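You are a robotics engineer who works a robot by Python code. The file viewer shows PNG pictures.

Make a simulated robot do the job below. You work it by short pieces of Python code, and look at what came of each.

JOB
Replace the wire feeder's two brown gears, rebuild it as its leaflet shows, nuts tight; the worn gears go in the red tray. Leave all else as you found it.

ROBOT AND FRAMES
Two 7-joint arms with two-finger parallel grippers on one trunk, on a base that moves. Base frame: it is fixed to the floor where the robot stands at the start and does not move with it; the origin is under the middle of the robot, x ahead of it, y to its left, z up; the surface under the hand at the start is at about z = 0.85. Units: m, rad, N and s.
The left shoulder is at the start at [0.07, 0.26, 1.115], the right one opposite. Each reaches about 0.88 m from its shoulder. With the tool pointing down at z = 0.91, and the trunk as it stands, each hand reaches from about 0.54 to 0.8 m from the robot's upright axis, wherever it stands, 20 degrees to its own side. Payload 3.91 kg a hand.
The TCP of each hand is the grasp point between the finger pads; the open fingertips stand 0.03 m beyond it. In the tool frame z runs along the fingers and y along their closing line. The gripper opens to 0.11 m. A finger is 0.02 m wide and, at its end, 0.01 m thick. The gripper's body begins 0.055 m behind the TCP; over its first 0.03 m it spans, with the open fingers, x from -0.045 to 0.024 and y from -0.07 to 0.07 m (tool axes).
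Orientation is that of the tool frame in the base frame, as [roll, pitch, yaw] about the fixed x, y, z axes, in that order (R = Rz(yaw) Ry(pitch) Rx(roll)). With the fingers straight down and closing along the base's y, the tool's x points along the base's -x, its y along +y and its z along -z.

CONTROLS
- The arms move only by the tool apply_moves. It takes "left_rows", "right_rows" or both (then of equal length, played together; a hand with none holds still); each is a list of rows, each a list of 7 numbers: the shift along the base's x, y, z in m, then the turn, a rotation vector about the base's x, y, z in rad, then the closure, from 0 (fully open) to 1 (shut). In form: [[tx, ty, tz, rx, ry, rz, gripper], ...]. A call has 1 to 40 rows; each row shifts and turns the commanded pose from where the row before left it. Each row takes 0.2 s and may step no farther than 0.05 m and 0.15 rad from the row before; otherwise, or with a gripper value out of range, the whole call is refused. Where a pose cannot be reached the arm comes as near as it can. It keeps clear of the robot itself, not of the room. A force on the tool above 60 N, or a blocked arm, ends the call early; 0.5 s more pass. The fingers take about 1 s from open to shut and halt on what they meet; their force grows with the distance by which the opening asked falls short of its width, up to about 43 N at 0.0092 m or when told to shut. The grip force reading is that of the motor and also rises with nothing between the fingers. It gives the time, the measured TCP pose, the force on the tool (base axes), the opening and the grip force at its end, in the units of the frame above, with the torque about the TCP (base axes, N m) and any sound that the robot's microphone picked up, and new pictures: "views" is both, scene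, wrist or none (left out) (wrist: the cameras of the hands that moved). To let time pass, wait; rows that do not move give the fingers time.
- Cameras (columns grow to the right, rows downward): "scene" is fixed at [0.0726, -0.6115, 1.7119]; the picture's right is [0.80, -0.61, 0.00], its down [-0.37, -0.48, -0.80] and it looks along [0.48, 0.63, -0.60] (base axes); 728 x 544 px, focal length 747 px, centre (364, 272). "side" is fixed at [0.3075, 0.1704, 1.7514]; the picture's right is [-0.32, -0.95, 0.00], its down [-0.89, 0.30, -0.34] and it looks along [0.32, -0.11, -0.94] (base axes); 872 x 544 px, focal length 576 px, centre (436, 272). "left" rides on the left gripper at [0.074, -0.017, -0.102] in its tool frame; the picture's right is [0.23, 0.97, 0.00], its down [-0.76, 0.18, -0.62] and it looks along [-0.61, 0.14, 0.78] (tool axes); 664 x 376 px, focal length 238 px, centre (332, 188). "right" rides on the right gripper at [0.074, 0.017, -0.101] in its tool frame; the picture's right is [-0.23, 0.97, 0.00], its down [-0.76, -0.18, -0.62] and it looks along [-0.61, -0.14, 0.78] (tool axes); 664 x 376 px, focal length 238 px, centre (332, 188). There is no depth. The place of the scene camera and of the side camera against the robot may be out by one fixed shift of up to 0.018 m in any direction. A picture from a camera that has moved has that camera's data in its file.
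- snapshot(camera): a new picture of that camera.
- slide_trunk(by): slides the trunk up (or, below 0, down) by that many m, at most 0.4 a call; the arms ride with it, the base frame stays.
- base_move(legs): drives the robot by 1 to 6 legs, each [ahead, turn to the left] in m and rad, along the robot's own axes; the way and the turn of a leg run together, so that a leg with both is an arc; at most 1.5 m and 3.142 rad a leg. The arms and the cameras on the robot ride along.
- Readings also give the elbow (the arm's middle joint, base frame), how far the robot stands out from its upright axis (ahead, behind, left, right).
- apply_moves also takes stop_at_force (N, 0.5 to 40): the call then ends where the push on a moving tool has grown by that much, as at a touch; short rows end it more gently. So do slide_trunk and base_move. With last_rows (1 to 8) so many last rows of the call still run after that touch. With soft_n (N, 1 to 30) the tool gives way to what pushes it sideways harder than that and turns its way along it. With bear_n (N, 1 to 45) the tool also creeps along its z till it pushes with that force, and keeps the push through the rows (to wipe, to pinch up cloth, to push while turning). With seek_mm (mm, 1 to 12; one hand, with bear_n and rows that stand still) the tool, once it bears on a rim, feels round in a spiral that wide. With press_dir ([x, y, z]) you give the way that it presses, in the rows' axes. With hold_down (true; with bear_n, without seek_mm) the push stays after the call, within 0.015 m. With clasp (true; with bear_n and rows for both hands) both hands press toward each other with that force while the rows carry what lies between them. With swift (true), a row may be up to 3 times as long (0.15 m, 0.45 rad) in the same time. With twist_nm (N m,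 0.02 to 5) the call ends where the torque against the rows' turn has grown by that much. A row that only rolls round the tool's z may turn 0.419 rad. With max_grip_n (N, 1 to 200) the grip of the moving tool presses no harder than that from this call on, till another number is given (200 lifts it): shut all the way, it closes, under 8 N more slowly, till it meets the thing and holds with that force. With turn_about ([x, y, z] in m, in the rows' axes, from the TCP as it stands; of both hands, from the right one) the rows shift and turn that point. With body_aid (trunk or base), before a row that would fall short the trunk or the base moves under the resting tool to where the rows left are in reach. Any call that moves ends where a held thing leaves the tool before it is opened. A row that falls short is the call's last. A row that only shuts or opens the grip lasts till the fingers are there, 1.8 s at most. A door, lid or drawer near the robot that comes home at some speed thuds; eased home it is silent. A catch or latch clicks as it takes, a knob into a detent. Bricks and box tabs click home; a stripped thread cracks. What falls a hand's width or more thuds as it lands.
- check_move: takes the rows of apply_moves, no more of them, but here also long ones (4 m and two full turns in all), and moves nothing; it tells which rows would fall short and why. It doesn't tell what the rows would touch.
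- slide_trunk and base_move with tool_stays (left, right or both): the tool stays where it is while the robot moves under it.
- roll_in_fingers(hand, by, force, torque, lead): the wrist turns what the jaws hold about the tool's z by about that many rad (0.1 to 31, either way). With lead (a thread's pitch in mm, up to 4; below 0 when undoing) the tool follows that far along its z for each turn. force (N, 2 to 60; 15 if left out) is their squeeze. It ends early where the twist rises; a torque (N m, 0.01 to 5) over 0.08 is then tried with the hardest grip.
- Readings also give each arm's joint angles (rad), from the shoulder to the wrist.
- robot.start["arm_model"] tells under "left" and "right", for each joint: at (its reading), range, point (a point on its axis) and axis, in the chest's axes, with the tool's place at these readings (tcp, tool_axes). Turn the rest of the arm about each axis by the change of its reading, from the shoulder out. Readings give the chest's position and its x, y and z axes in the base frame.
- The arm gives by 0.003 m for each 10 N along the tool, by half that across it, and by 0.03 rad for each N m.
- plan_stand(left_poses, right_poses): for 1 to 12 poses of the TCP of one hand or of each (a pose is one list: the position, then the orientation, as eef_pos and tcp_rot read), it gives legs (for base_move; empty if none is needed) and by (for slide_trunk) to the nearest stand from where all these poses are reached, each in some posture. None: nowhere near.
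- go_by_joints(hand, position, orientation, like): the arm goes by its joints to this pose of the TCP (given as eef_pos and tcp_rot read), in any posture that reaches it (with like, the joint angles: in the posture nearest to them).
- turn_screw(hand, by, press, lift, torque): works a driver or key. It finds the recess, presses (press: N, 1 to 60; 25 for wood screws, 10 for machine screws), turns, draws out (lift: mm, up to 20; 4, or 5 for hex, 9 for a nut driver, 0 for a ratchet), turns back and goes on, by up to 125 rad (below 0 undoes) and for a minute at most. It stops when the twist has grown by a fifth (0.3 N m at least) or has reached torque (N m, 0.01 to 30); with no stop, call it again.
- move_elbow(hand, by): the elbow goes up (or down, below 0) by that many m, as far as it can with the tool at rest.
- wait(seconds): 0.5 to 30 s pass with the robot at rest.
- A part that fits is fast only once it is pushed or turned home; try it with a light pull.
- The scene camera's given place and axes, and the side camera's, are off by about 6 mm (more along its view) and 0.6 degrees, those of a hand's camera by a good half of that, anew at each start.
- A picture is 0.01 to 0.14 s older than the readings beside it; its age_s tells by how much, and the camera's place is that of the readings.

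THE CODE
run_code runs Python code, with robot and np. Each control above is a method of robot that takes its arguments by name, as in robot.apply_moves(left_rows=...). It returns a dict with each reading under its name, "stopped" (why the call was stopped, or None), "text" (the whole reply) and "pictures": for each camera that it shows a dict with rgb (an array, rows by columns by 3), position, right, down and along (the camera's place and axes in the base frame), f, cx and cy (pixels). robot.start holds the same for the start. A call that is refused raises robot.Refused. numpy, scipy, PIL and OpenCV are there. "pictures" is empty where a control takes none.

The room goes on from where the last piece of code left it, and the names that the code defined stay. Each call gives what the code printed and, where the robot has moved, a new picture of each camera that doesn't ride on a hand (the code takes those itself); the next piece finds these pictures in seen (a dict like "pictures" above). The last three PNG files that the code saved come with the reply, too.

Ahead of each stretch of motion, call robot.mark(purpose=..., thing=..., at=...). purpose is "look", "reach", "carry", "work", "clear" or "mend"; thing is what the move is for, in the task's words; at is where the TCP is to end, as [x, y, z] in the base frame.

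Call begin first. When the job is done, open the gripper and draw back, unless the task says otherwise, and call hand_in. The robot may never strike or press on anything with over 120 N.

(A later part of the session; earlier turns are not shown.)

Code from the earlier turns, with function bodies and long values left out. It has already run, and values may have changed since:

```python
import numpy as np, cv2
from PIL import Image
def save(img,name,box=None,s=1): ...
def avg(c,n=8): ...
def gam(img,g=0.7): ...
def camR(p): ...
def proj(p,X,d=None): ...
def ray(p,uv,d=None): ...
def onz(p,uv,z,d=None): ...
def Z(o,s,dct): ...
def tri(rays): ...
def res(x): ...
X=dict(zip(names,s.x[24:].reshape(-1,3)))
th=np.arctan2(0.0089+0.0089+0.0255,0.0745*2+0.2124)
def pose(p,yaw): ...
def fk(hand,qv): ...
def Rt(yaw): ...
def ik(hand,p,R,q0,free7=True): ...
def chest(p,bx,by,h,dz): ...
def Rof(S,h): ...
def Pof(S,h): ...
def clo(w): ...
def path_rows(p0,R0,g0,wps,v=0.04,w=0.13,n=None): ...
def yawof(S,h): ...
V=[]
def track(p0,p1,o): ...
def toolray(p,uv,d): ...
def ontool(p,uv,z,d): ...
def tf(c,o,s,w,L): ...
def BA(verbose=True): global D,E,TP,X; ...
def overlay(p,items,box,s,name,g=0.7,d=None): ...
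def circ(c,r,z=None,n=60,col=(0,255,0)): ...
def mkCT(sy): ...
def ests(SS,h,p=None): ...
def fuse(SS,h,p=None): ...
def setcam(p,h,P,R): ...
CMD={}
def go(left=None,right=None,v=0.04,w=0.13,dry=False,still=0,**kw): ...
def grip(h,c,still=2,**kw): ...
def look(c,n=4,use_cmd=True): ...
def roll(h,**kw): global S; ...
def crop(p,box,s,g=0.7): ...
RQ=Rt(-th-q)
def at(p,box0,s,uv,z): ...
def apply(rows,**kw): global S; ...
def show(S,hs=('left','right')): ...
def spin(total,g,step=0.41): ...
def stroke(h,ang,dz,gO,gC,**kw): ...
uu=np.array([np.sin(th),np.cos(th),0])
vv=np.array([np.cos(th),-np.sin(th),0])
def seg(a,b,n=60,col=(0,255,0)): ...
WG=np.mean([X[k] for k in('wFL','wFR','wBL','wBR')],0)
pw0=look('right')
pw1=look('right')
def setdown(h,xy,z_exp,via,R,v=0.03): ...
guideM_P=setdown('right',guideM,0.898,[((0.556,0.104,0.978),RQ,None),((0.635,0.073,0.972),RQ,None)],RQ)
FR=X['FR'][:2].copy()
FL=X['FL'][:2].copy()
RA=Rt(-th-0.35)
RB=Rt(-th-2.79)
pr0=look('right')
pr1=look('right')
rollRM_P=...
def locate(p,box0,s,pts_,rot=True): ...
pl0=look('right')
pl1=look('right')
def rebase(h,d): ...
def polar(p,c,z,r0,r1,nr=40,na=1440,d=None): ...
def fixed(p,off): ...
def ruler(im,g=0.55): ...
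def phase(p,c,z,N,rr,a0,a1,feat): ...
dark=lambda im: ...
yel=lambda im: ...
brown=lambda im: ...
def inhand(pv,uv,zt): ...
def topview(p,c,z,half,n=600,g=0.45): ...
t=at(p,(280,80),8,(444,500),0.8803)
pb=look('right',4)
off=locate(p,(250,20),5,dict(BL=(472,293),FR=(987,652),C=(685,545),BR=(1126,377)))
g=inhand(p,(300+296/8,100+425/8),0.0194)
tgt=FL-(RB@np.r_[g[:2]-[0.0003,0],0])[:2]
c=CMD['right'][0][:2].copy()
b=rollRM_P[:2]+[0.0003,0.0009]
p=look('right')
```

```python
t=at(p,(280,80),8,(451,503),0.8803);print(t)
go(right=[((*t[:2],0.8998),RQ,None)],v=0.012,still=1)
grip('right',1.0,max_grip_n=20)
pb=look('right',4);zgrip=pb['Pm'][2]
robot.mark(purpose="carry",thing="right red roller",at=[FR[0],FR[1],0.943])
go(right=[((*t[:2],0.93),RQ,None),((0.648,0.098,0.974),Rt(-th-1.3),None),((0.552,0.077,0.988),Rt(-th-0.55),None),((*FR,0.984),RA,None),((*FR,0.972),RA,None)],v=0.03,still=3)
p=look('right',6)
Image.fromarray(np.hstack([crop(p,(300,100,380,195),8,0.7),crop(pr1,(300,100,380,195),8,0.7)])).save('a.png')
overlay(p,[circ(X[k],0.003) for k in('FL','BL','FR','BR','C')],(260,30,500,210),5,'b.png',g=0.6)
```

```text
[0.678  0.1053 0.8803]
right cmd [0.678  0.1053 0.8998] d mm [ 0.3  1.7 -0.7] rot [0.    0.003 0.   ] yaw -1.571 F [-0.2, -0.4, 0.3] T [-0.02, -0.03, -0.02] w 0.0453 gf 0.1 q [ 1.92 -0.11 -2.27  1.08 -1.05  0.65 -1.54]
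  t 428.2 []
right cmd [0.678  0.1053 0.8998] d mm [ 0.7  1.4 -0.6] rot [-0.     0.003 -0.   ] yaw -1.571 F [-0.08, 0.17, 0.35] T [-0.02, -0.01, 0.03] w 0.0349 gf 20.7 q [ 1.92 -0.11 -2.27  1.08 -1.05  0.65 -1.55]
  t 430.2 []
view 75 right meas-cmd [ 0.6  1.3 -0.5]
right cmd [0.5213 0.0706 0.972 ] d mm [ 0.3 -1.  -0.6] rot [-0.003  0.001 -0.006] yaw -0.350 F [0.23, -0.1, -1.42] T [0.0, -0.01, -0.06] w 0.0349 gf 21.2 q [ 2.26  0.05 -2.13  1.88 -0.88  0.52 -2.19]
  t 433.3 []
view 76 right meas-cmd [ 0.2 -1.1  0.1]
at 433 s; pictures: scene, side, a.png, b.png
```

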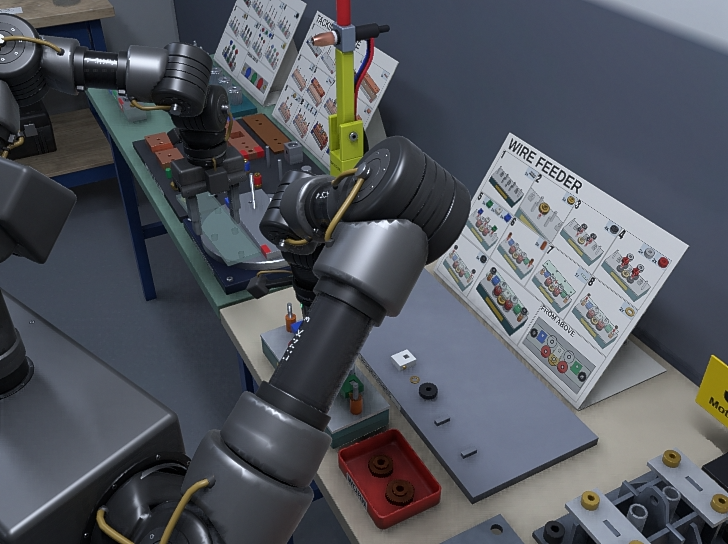

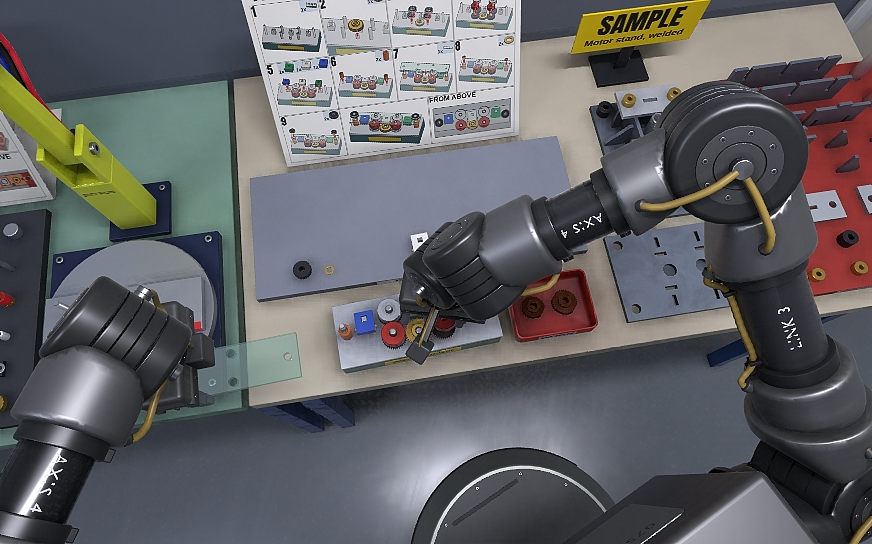

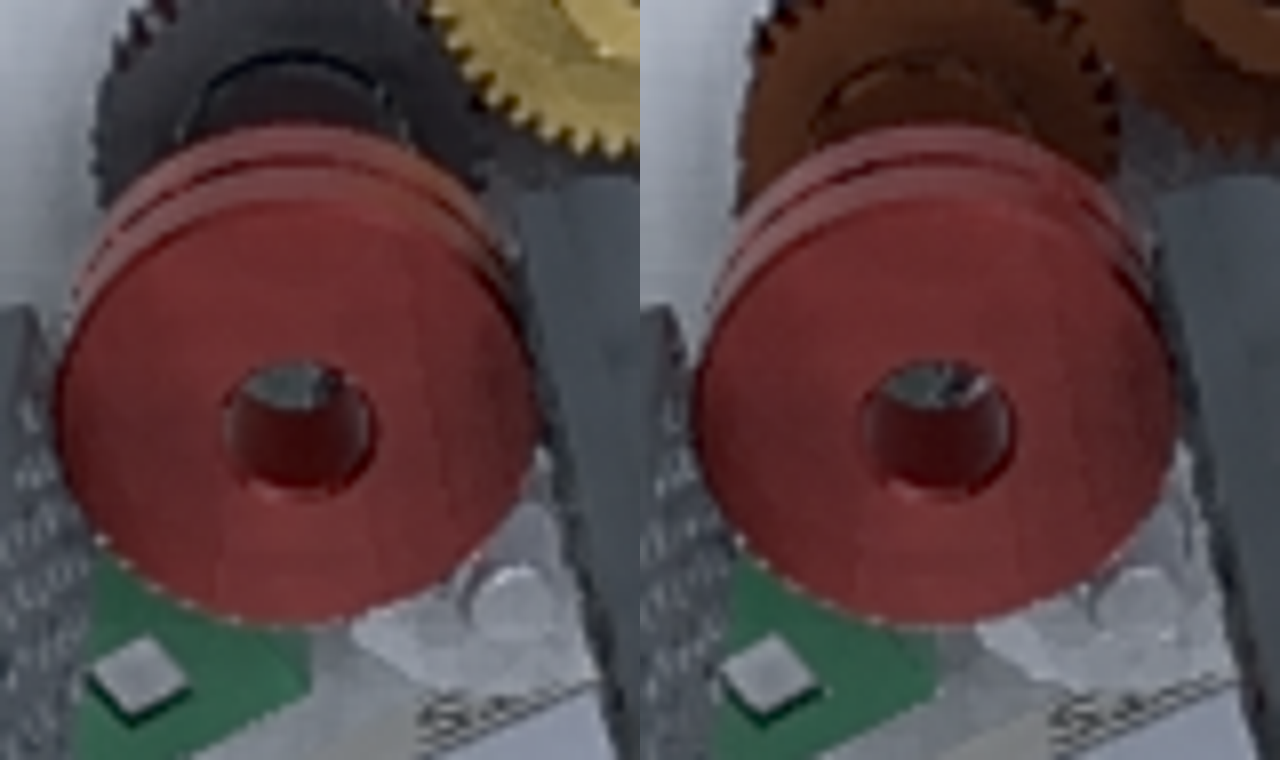

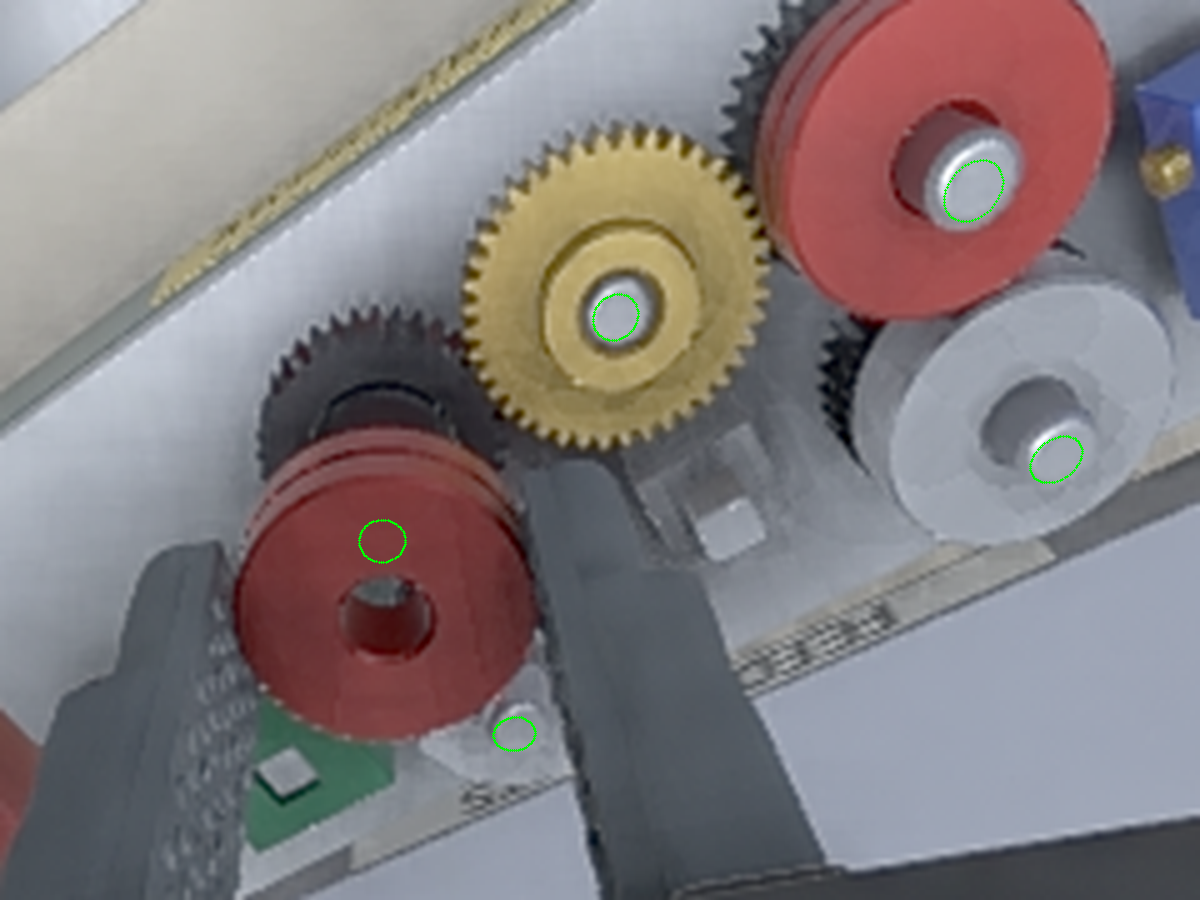

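```python
off=locate(p,(260,30),5,dict(BL=(1061,455),FL=(978,182),C=(620,313),BR=(519,727)))
g=inhand(p,(300+298/8,100+429/8),0.0191);print(g)
rebase('right',off)
tgt=FR-(RA@np.r_[g[:2]-[0.0003,0],0])[:2];print(tgt)
go(right=[((*tgt,0.970),RA,None),((*tgt,0.940),RA,None)],v=0.003,stop_at_force=6)
p=look('right',4)
Image.fromarray(np.hstack([crop(p,(280,60,420,220),5),crop(pr0,(280,60,420,220),5)])).save('a.png')
```

```text
offset mm [-0.01 -0.59  0.52] meas said [ 0.23 -1.05  0.13] rot [-0.0002  0.0001  0.0007] res px [ 0.1 -0.5 -0.1  0.2 -0.1 -0.2  0.1  0.5]
[0.0005 0.0004 0.0191]
[0.5213 0.0702]
right cmd [0.5213 0.0702 0.9419] d mm [ 0.1  0.6 -0.1] rot [-0.002  0.001 -0.006] yaw -0.350 F [-1.0, -0.3, 0.5] T [-0.03, 0.01, 0.0] w 0.0348 gf 20.3 q [ 2.2   0.04 -2.14  1.88 -0.87  0.45 -2.18]
  t 436.5 ["stopped in row 13 (right hand): the force on the tool changed by as much as was asked; the commanded pose now lies on the row's line, as far along as "]
view 77 right meas-cmd [-0.   1.1  0.1]
at 437 s; pictures: scene, side, a.png
```

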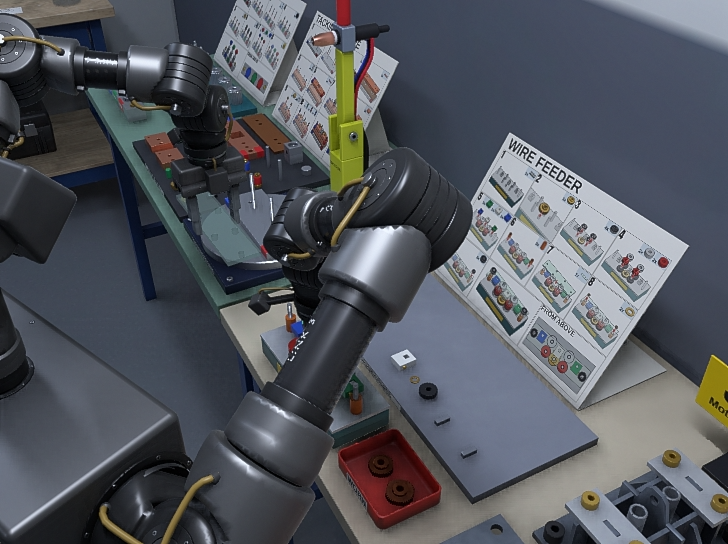

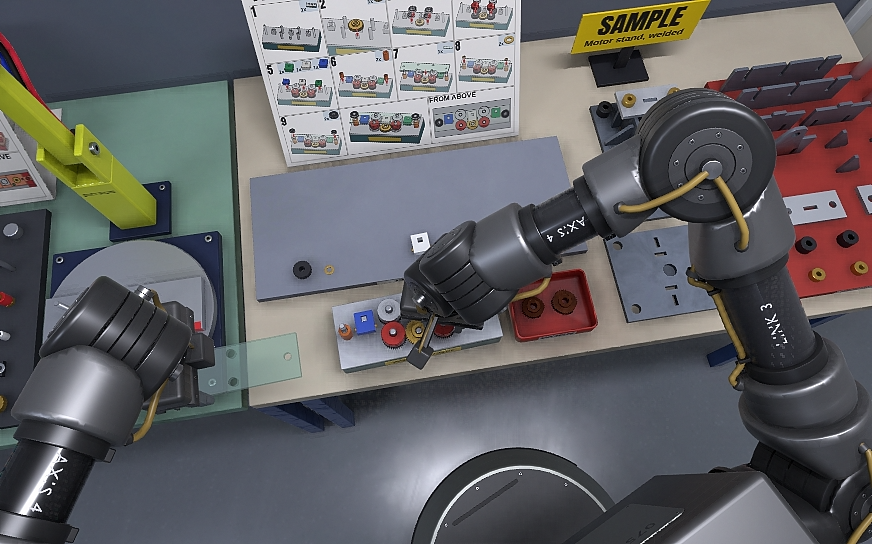

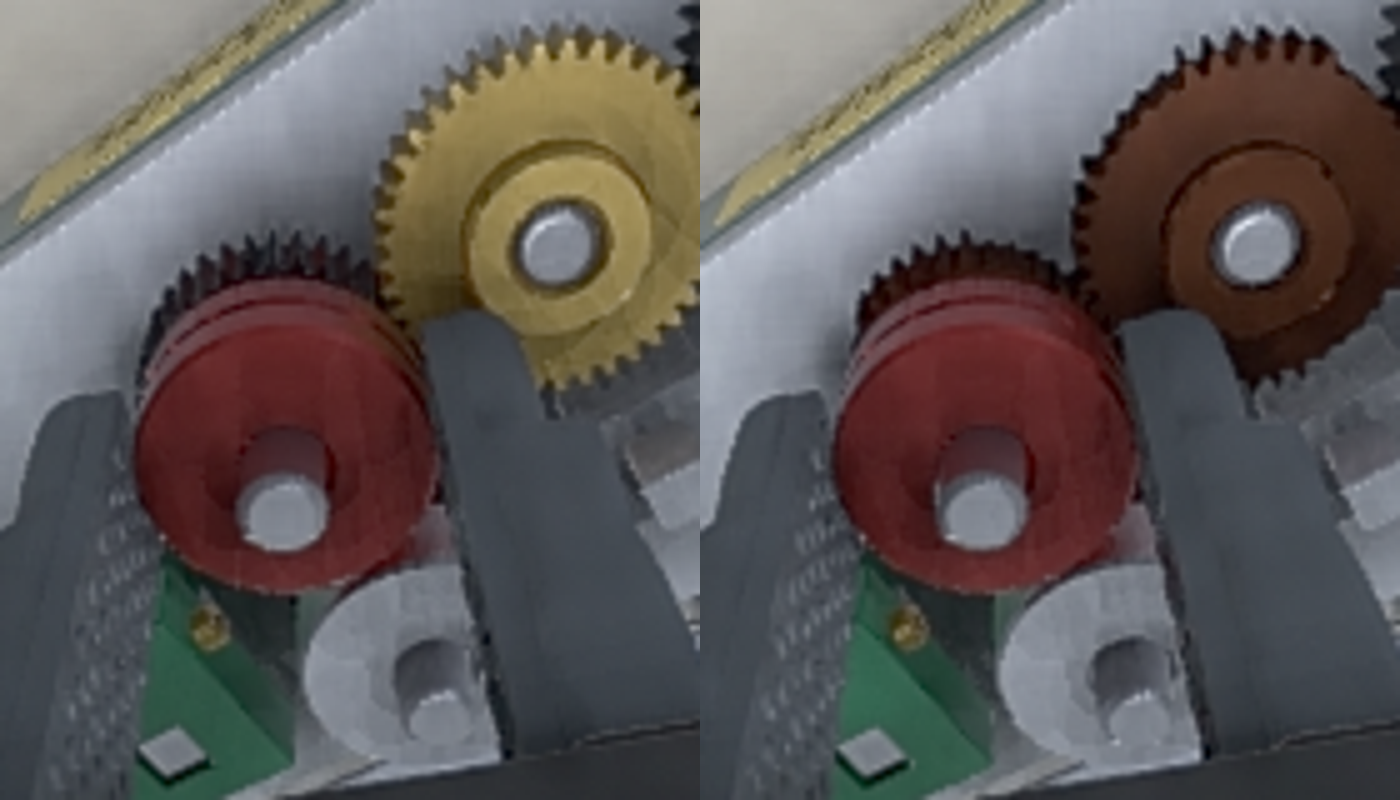

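```python
c=CMD['right'][0][:2].copy()
robot.mark(purpose="clear",thing="right red roller",at=[c[0],c[1],0.97])
grip('right',clo(0.045),still=0)
robot.mark(purpose="reach",thing="white wire guide",at=list(guideM_P))
b=guideM_P[:2]+[0.0015,-0.0006]
go(right=[((*c,0.972),RA,None),((0.552,0.068,0.986),Rt(-th-0.6),None),((0.648,0.06,0.97),Rt(-th-1.35),None),((*b,0.935),RQ,None),((*b,0.914),RQ,None)],v=0.03,still=2)
p=look('right')
sq=lambda c,z,a,b_:[seg(np.r_[c[:2],z]+s1*a*uu+s2*b_*vv,np.r_[c[:2],z]+s3*a*uu+s4*b_*vv,25) for s1,s2,s3,s4 in((1,1,1,-1),(1,-1,-1,-1),(-1,-1,-1,1),(-1,1,1,1))]
overlay(p,sq(b,0.8795,0.0138,0.0158),(280,80,400,190),8,'b.png',g=0.9)
```

```text
right cmd [0.5213 0.0702 0.9419] d mm [1.3 1.9 0.2] rot [-0.003  0.001  0.002] yaw -0.350 F [-0.24, -0.48, 0.47] T [-0.01, 0.01, 0.0] w 0.0447 gf 0.1 q [ 2.2   0.04 -2.15  1.88 -0.87  0.45 -2.19]
  t 437.3 []
right cmd [0.6735 0.0574 0.914 ] d mm [1.9 3.4 0.5] rot [-0.005 -0.001 -0.001] yaw -1.571 F [-0.25, -0.12, -0.23] T [-0.02, -0.02, 0.03] w 0.0447 gf 0.0 q [ 1.98  0.03 -2.22  1.27 -1.08  0.57 -1.53]
  t 440.5 []
view 78 right meas-cmd [2.  3.3 0.4]
at 441 s; pictures: scene, side, b.png
```

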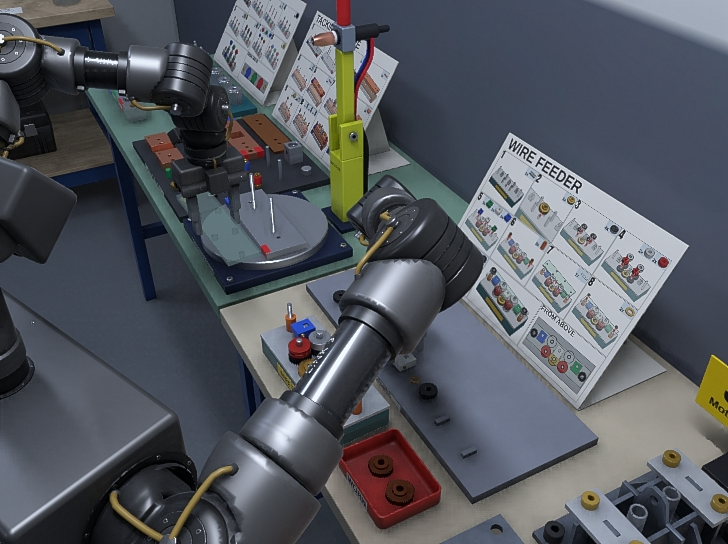

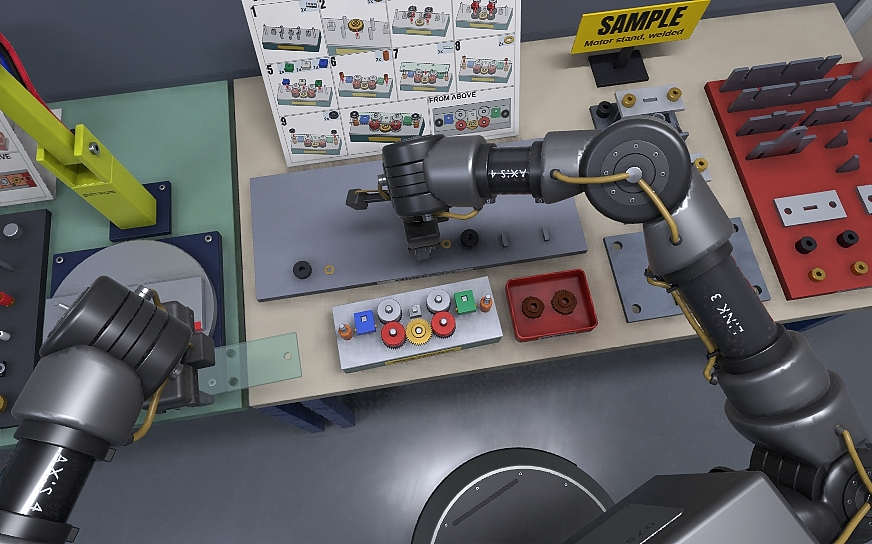

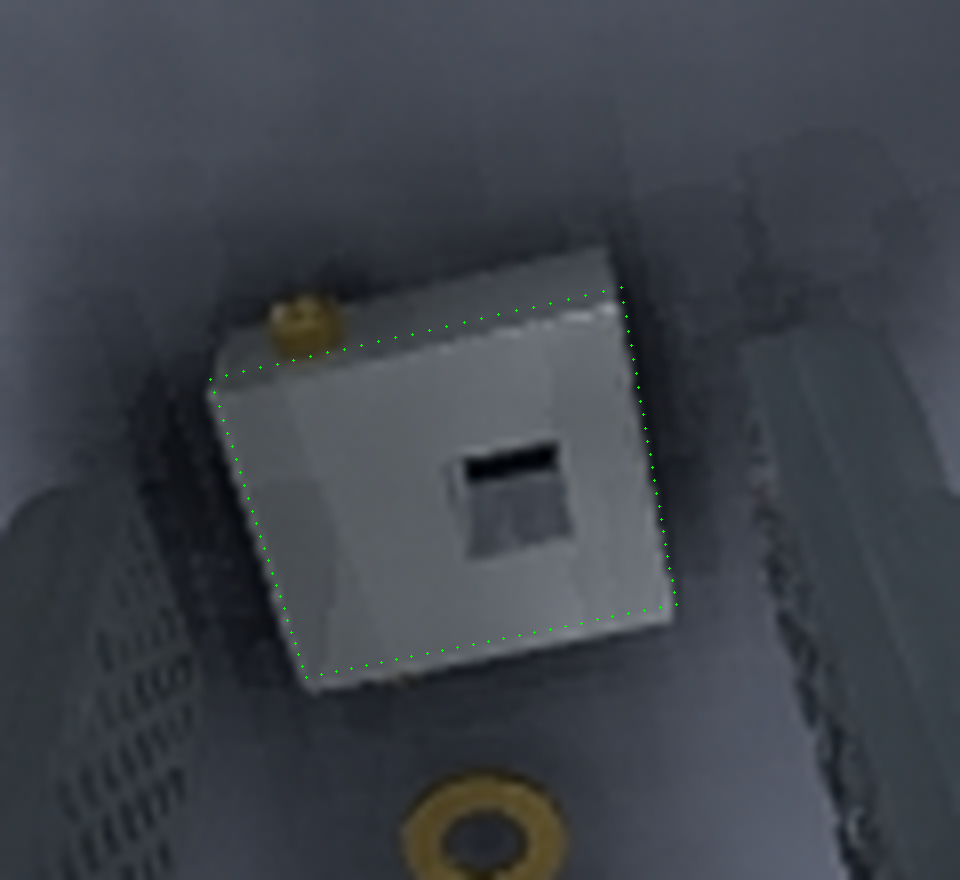

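```python
t=np.mean([at(p,(280,80),8,uv,0.8793) for uv in[(207,398),(618,307),(672,618),(312,695)]],0);print(t)
go(right=[((*t[:2],0.8982),RQ,None)],v=0.012,still=1)
grip('right',1.0,max_grip_n=20)
pb=look('right',4)
rebase('right',(0.0008,0.0015,0));t=CMD['right'][0].copy()
robot.mark(purpose="carry",thing="white wire guide",at=[WG[0],WG[1],0.942])
go(right=[((*t[:2],0.93),RQ,None),((0.645,0.068,0.972),RQ,None),((0.575,0.098,0.984),RQ,None),((*WG[:2],0.978),RQ,None),((*WG[:2],0.961),RQ,None)],v=0.03,still=3)
p=look('right',6)
Image.fromarray(np.hstack([crop(p,(295,100,380,190),8,0.9),crop(pw1,(295,100,380,190),8,0.9)])).save('a.png')
overlay(p,[circ(X[k],0.003) for k in('FL','BL','FR','BR','C')],(220,20,440,230),5,'b.png',g=0.8)
overlay(pw1,[circ(X[k],0.003) for k in('FL','BL','FR','BR','C')],(220,20,440,230),5,'c.png',g=0.8)
```

```text
[0.6729 0.0559 0.8793]
right cmd [0.6729 0.0559 0.8982] d mm [ 1.3  2.1 -0.1] rot [-0.004 -0.002 -0.001] yaw -1.571 F [0.3, 0.2, -0.4] T [0.02, -0.02, -0.03] w 0.0447 gf 0.1 q [ 1.95  0.04 -2.22  1.28 -1.06  0.54 -1.53]
  t 441.4 []
right cmd [0.6729 0.0559 0.8982] d mm [1.8 2.3 0.2] rot [-0.002 -0.003  0.001] yaw -1.571 F [-0.14, -0.13, -0.03] T [0.03, 0.02, -0.01] w 0.0318 gf 16.9 q [ 1.95  0.04 -2.22  1.28 -1.06  0.53 -1.53]
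  t 443.0 []
view 79 right meas-cmd [2.1 2.4 0.5]
right cmd [0.5515 0.1054 0.961 ] d mm [-1.1  1.2  0.4] rot [-0.003 -0.003  0.001] yaw -1.571 F [-0.32, 0.34, -0.31] T [0.02, 0.03, -0.01] w 0.0318 gf 16.8 q [ 2.1   0.01 -1.98  1.65 -1.13  0.49 -1.15]
  t 445.3 []
view 80 right meas-cmd [-0.7  1.2  0.6]
at 445 s; pictures: scene, side, a.png, b.png, c.png
```

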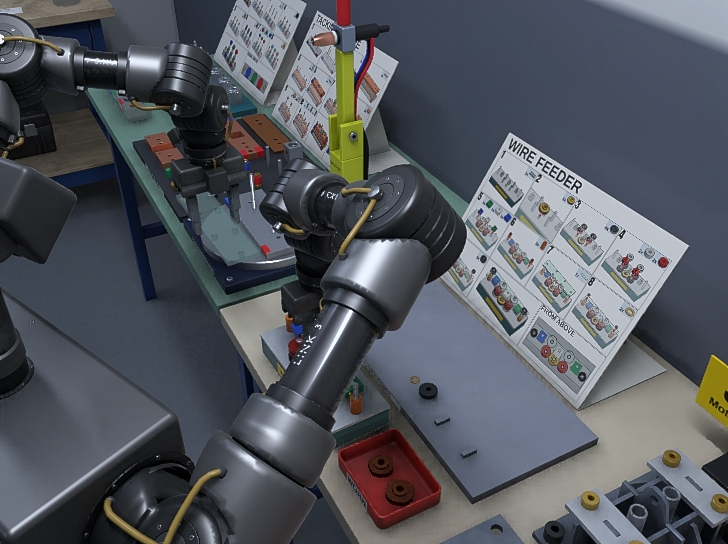

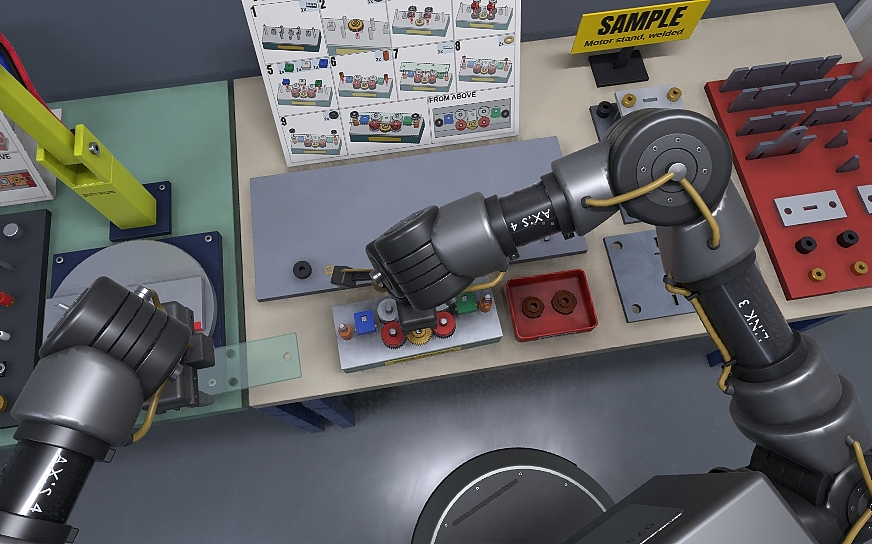

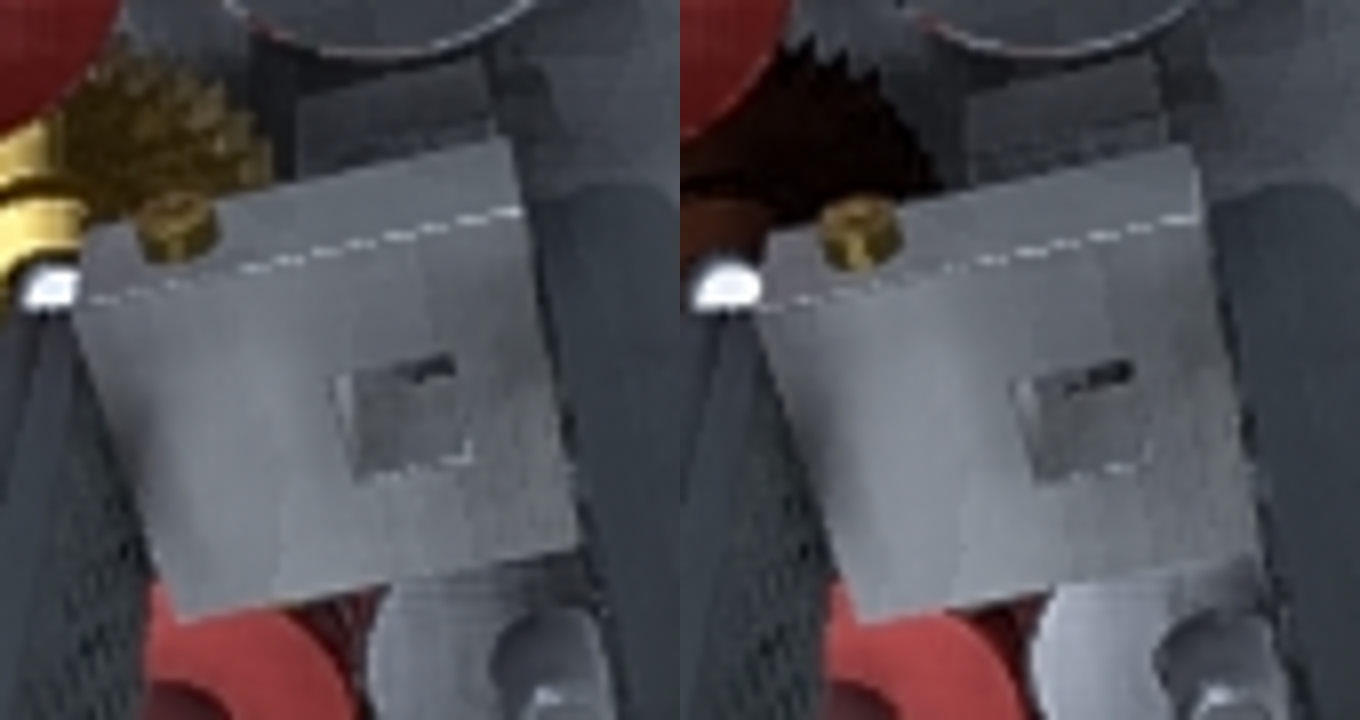

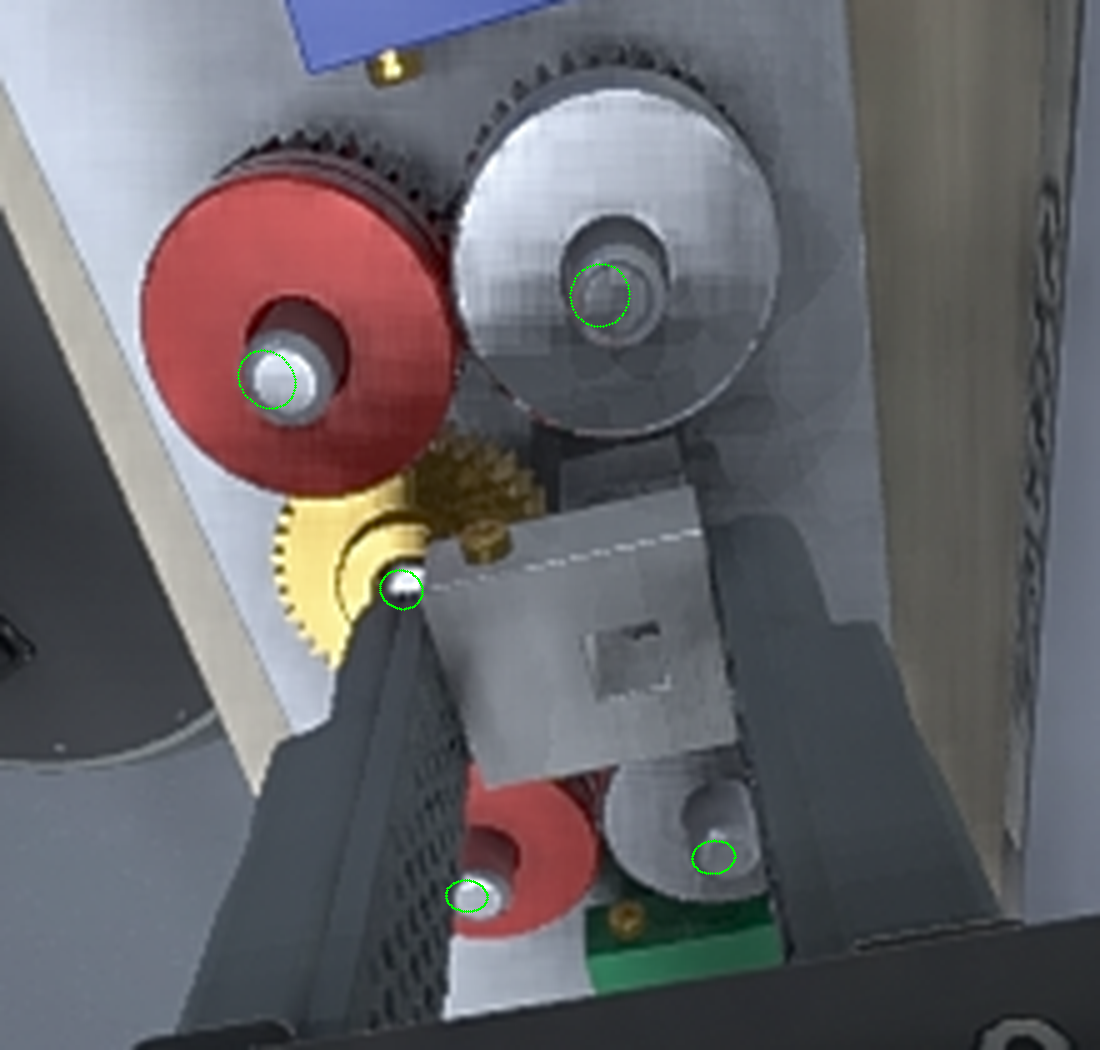

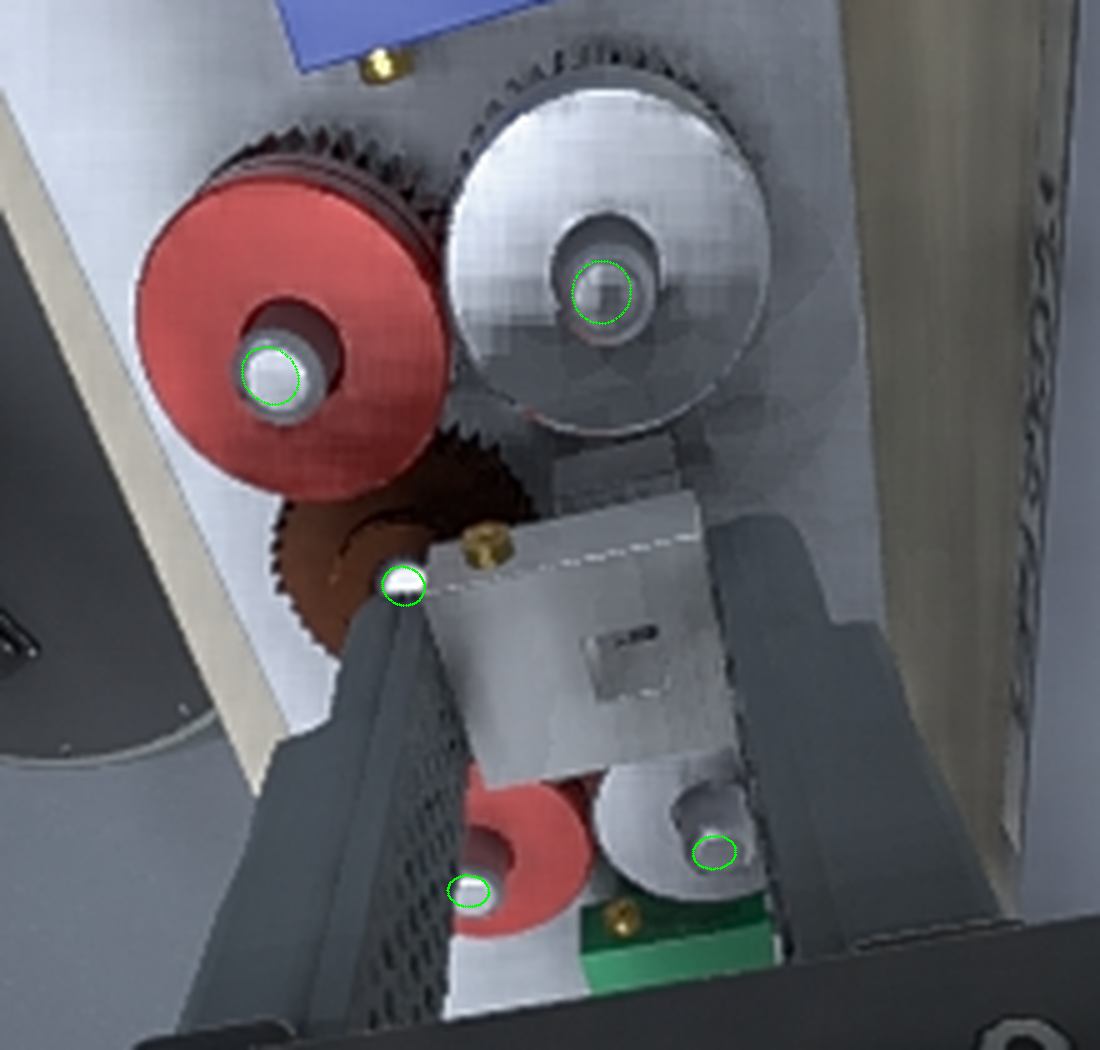

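```python
p=V[80]
off=locate(p,(220,20),5,{'BL':(613,295),'FL':(284,380),'FR':(478,896),'BR':(721,855)})
off0=locate(pw1,(220,20),5,{'BL':(606,293),'FL':(275,378),'FR':(473,892),'BR':(714,852)})
print(pw1['P'],pw1['P']+off0, p['P']+off, pw0['P'], pw0['Pm'])
Image.fromarray(np.hstack([crop(p,(220,20,420,240),4),crop(pw1,(220,20,420,240),4)])).save('a.png')
```

```text
offset mm [-1.35  0.78  0.83] meas said [-0.71  1.19  0.63] rot [ 0.0003 -0.0001  0.    ] res px [ 0.2  0.3 -0.4  0.1 -0.3 -0.4  0.4 -0. ]
offset mm [-0.16  0.39  0.31] meas said [0.08 1.09 0.17] rot [-0.     -0.0001 -0.0002] res px [-0.1  0.3  0.  -0.1 -0.4 -0.3  0.5  0.1]
[0.5513 0.1054 0.962 ] [0.5511 0.1058 0.9623] [0.5501 0.1062 0.9618] [0.5513 0.1054 0.942 ] [0.5522 0.1053 0.9419]
at 445 s; pictures: a.png
```

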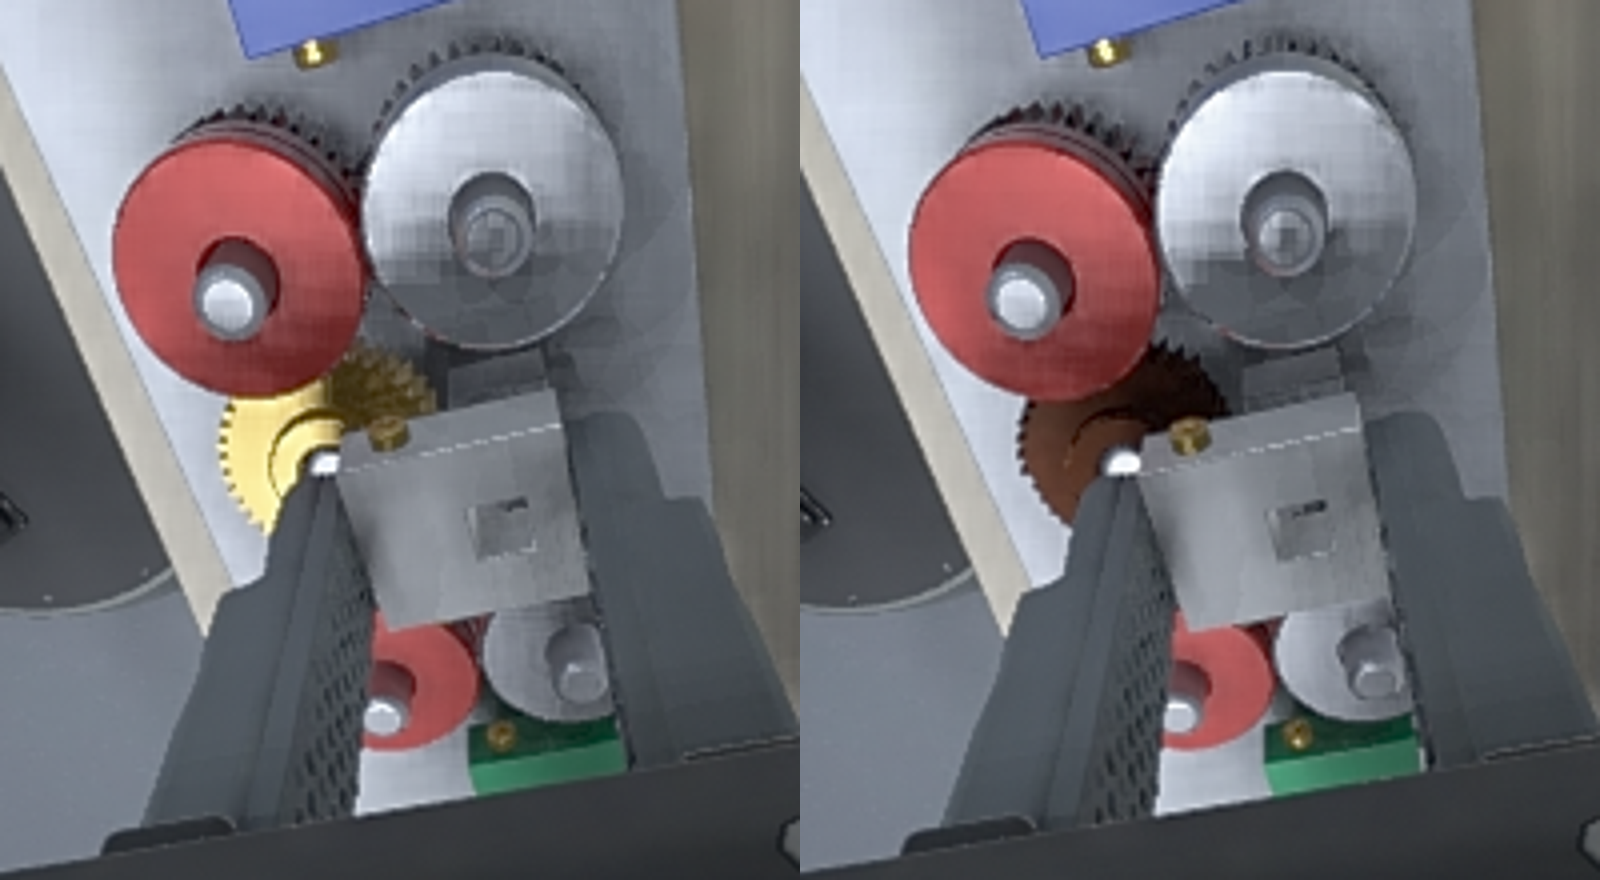

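```python
robot.mark(purpose="carry",thing="white guide",at=[0.5513,0.1055,0.942])
go(right=[((0.5523,0.1051,0.9565),RQ,None)],v=0.004,stop_at_force=6)
p=look('right')
overlay(p,[],(220,20,420,240),5,'a.png')
```

```text
right cmd [0.5523 0.1051 0.9565] d mm [-0.5  0.7  0.1] rot [-0.002 -0.001  0.001] yaw -1.571 F [-0.4, -0.1, -0.9] T [0.01, 0.05, -0.01] w 0.0318 gf 16.8 q [ 2.09  0.01 -1.98  1.65 -1.13  0.48 -1.15]
  t 446.2 []
view 81 right meas-cmd [-0.4  1.1  0. ]
at 446 s; pictures: scene, side, a.png
```

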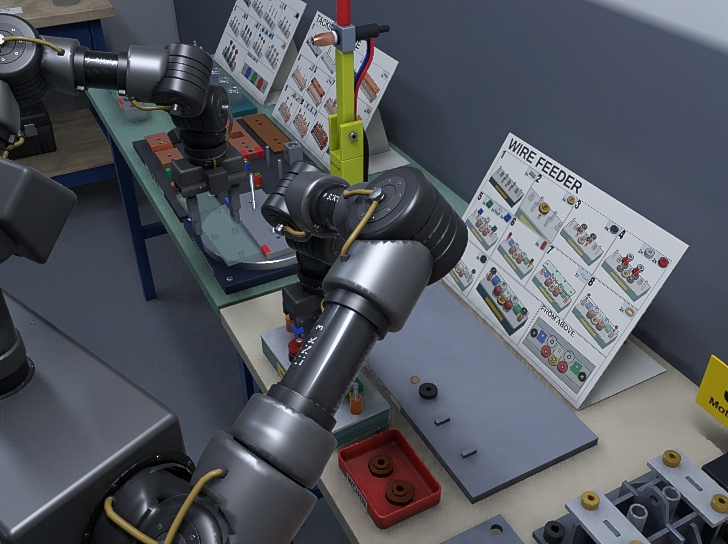

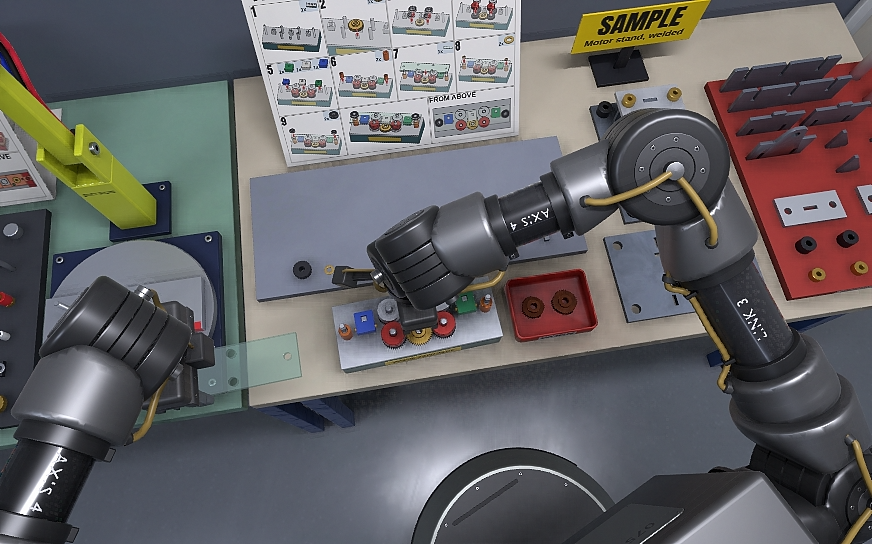

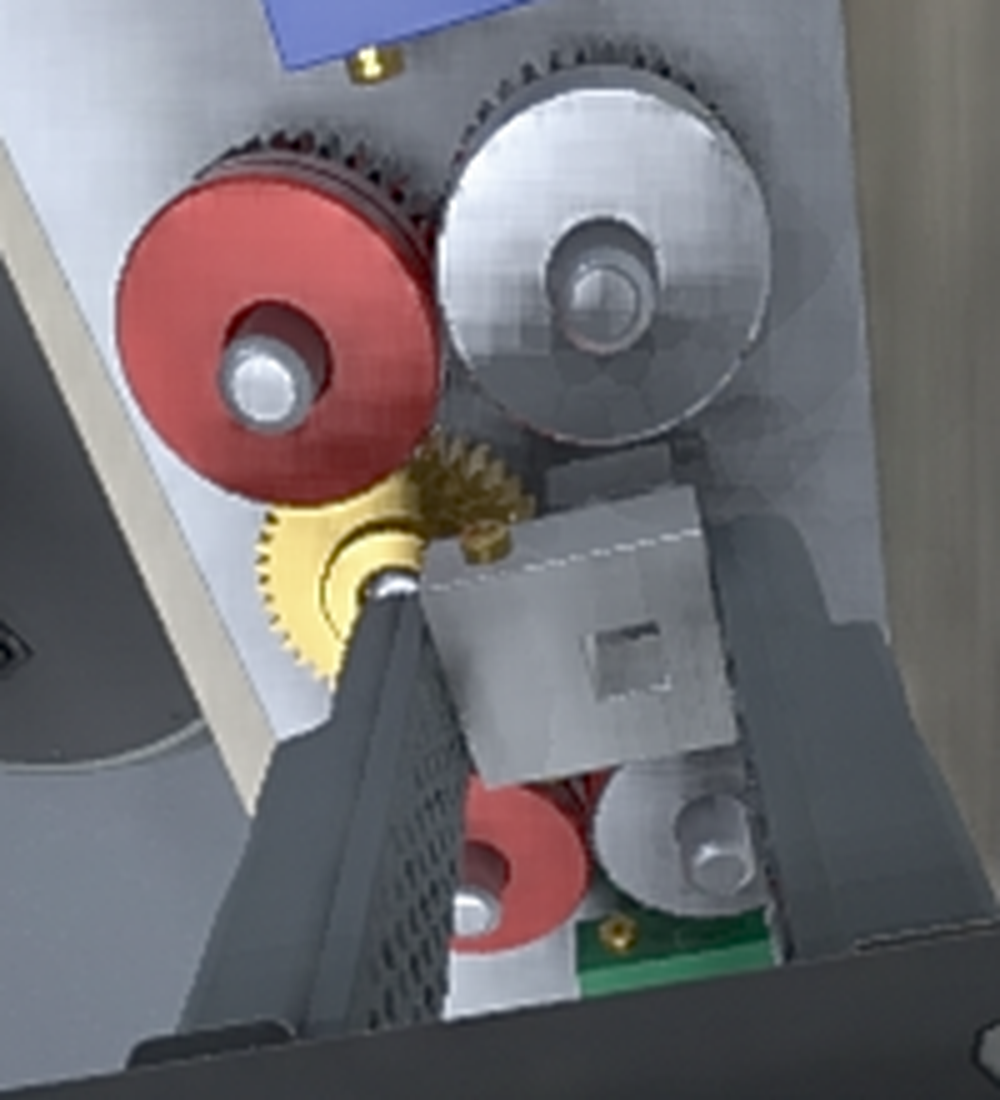

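```python
off=locate(p,(220,20),5,{'BL':(604,301),'FL':(263,387),'FR':(471,914),'BR':(718,868)})
print(p['P']+off)
```

```text
offset mm [-1.36  0.14  0.88] meas said [-0.35  1.13  0.02] rot [-0.0001 -0.0002 -0.001 ] res px [ 0.2  0.1  0.   0.1 -0.7 -0.7  0.2  0.7]
[0.5509 0.1052 0.9574]
at 446 s; pictures: none, as the robot has not moved
```

```python
go(right=[((0.5524,0.1054,0.953),RQ,None),((0.5524,0.1054,0.939),RQ,None)],v=0.003,stop_at_force=6)
p=look('right')
Image.fromarray(np.hstack([crop(p,(220,20,420,240),4),crop(pw0,(220,20,420,240),4)])).save('a.png')
```

```text
right cmd [0.5524 0.1054 0.939 ] d mm [-1.  -0.4  1.9] rot [-0.002 -0.001  0.002] yaw -1.571 F [-1.4, -0.9, 2.9] T [-0.04, 0.0, -0.03] w 0.0318 gf 16.7 q [ 2.06  0.01 -2.    1.66 -1.12  0.45 -1.14]
  t 448.0 []
view 82 right meas-cmd [-0.4 -0.5  1.7]
at 448 s; pictures: scene, side, a.png
```

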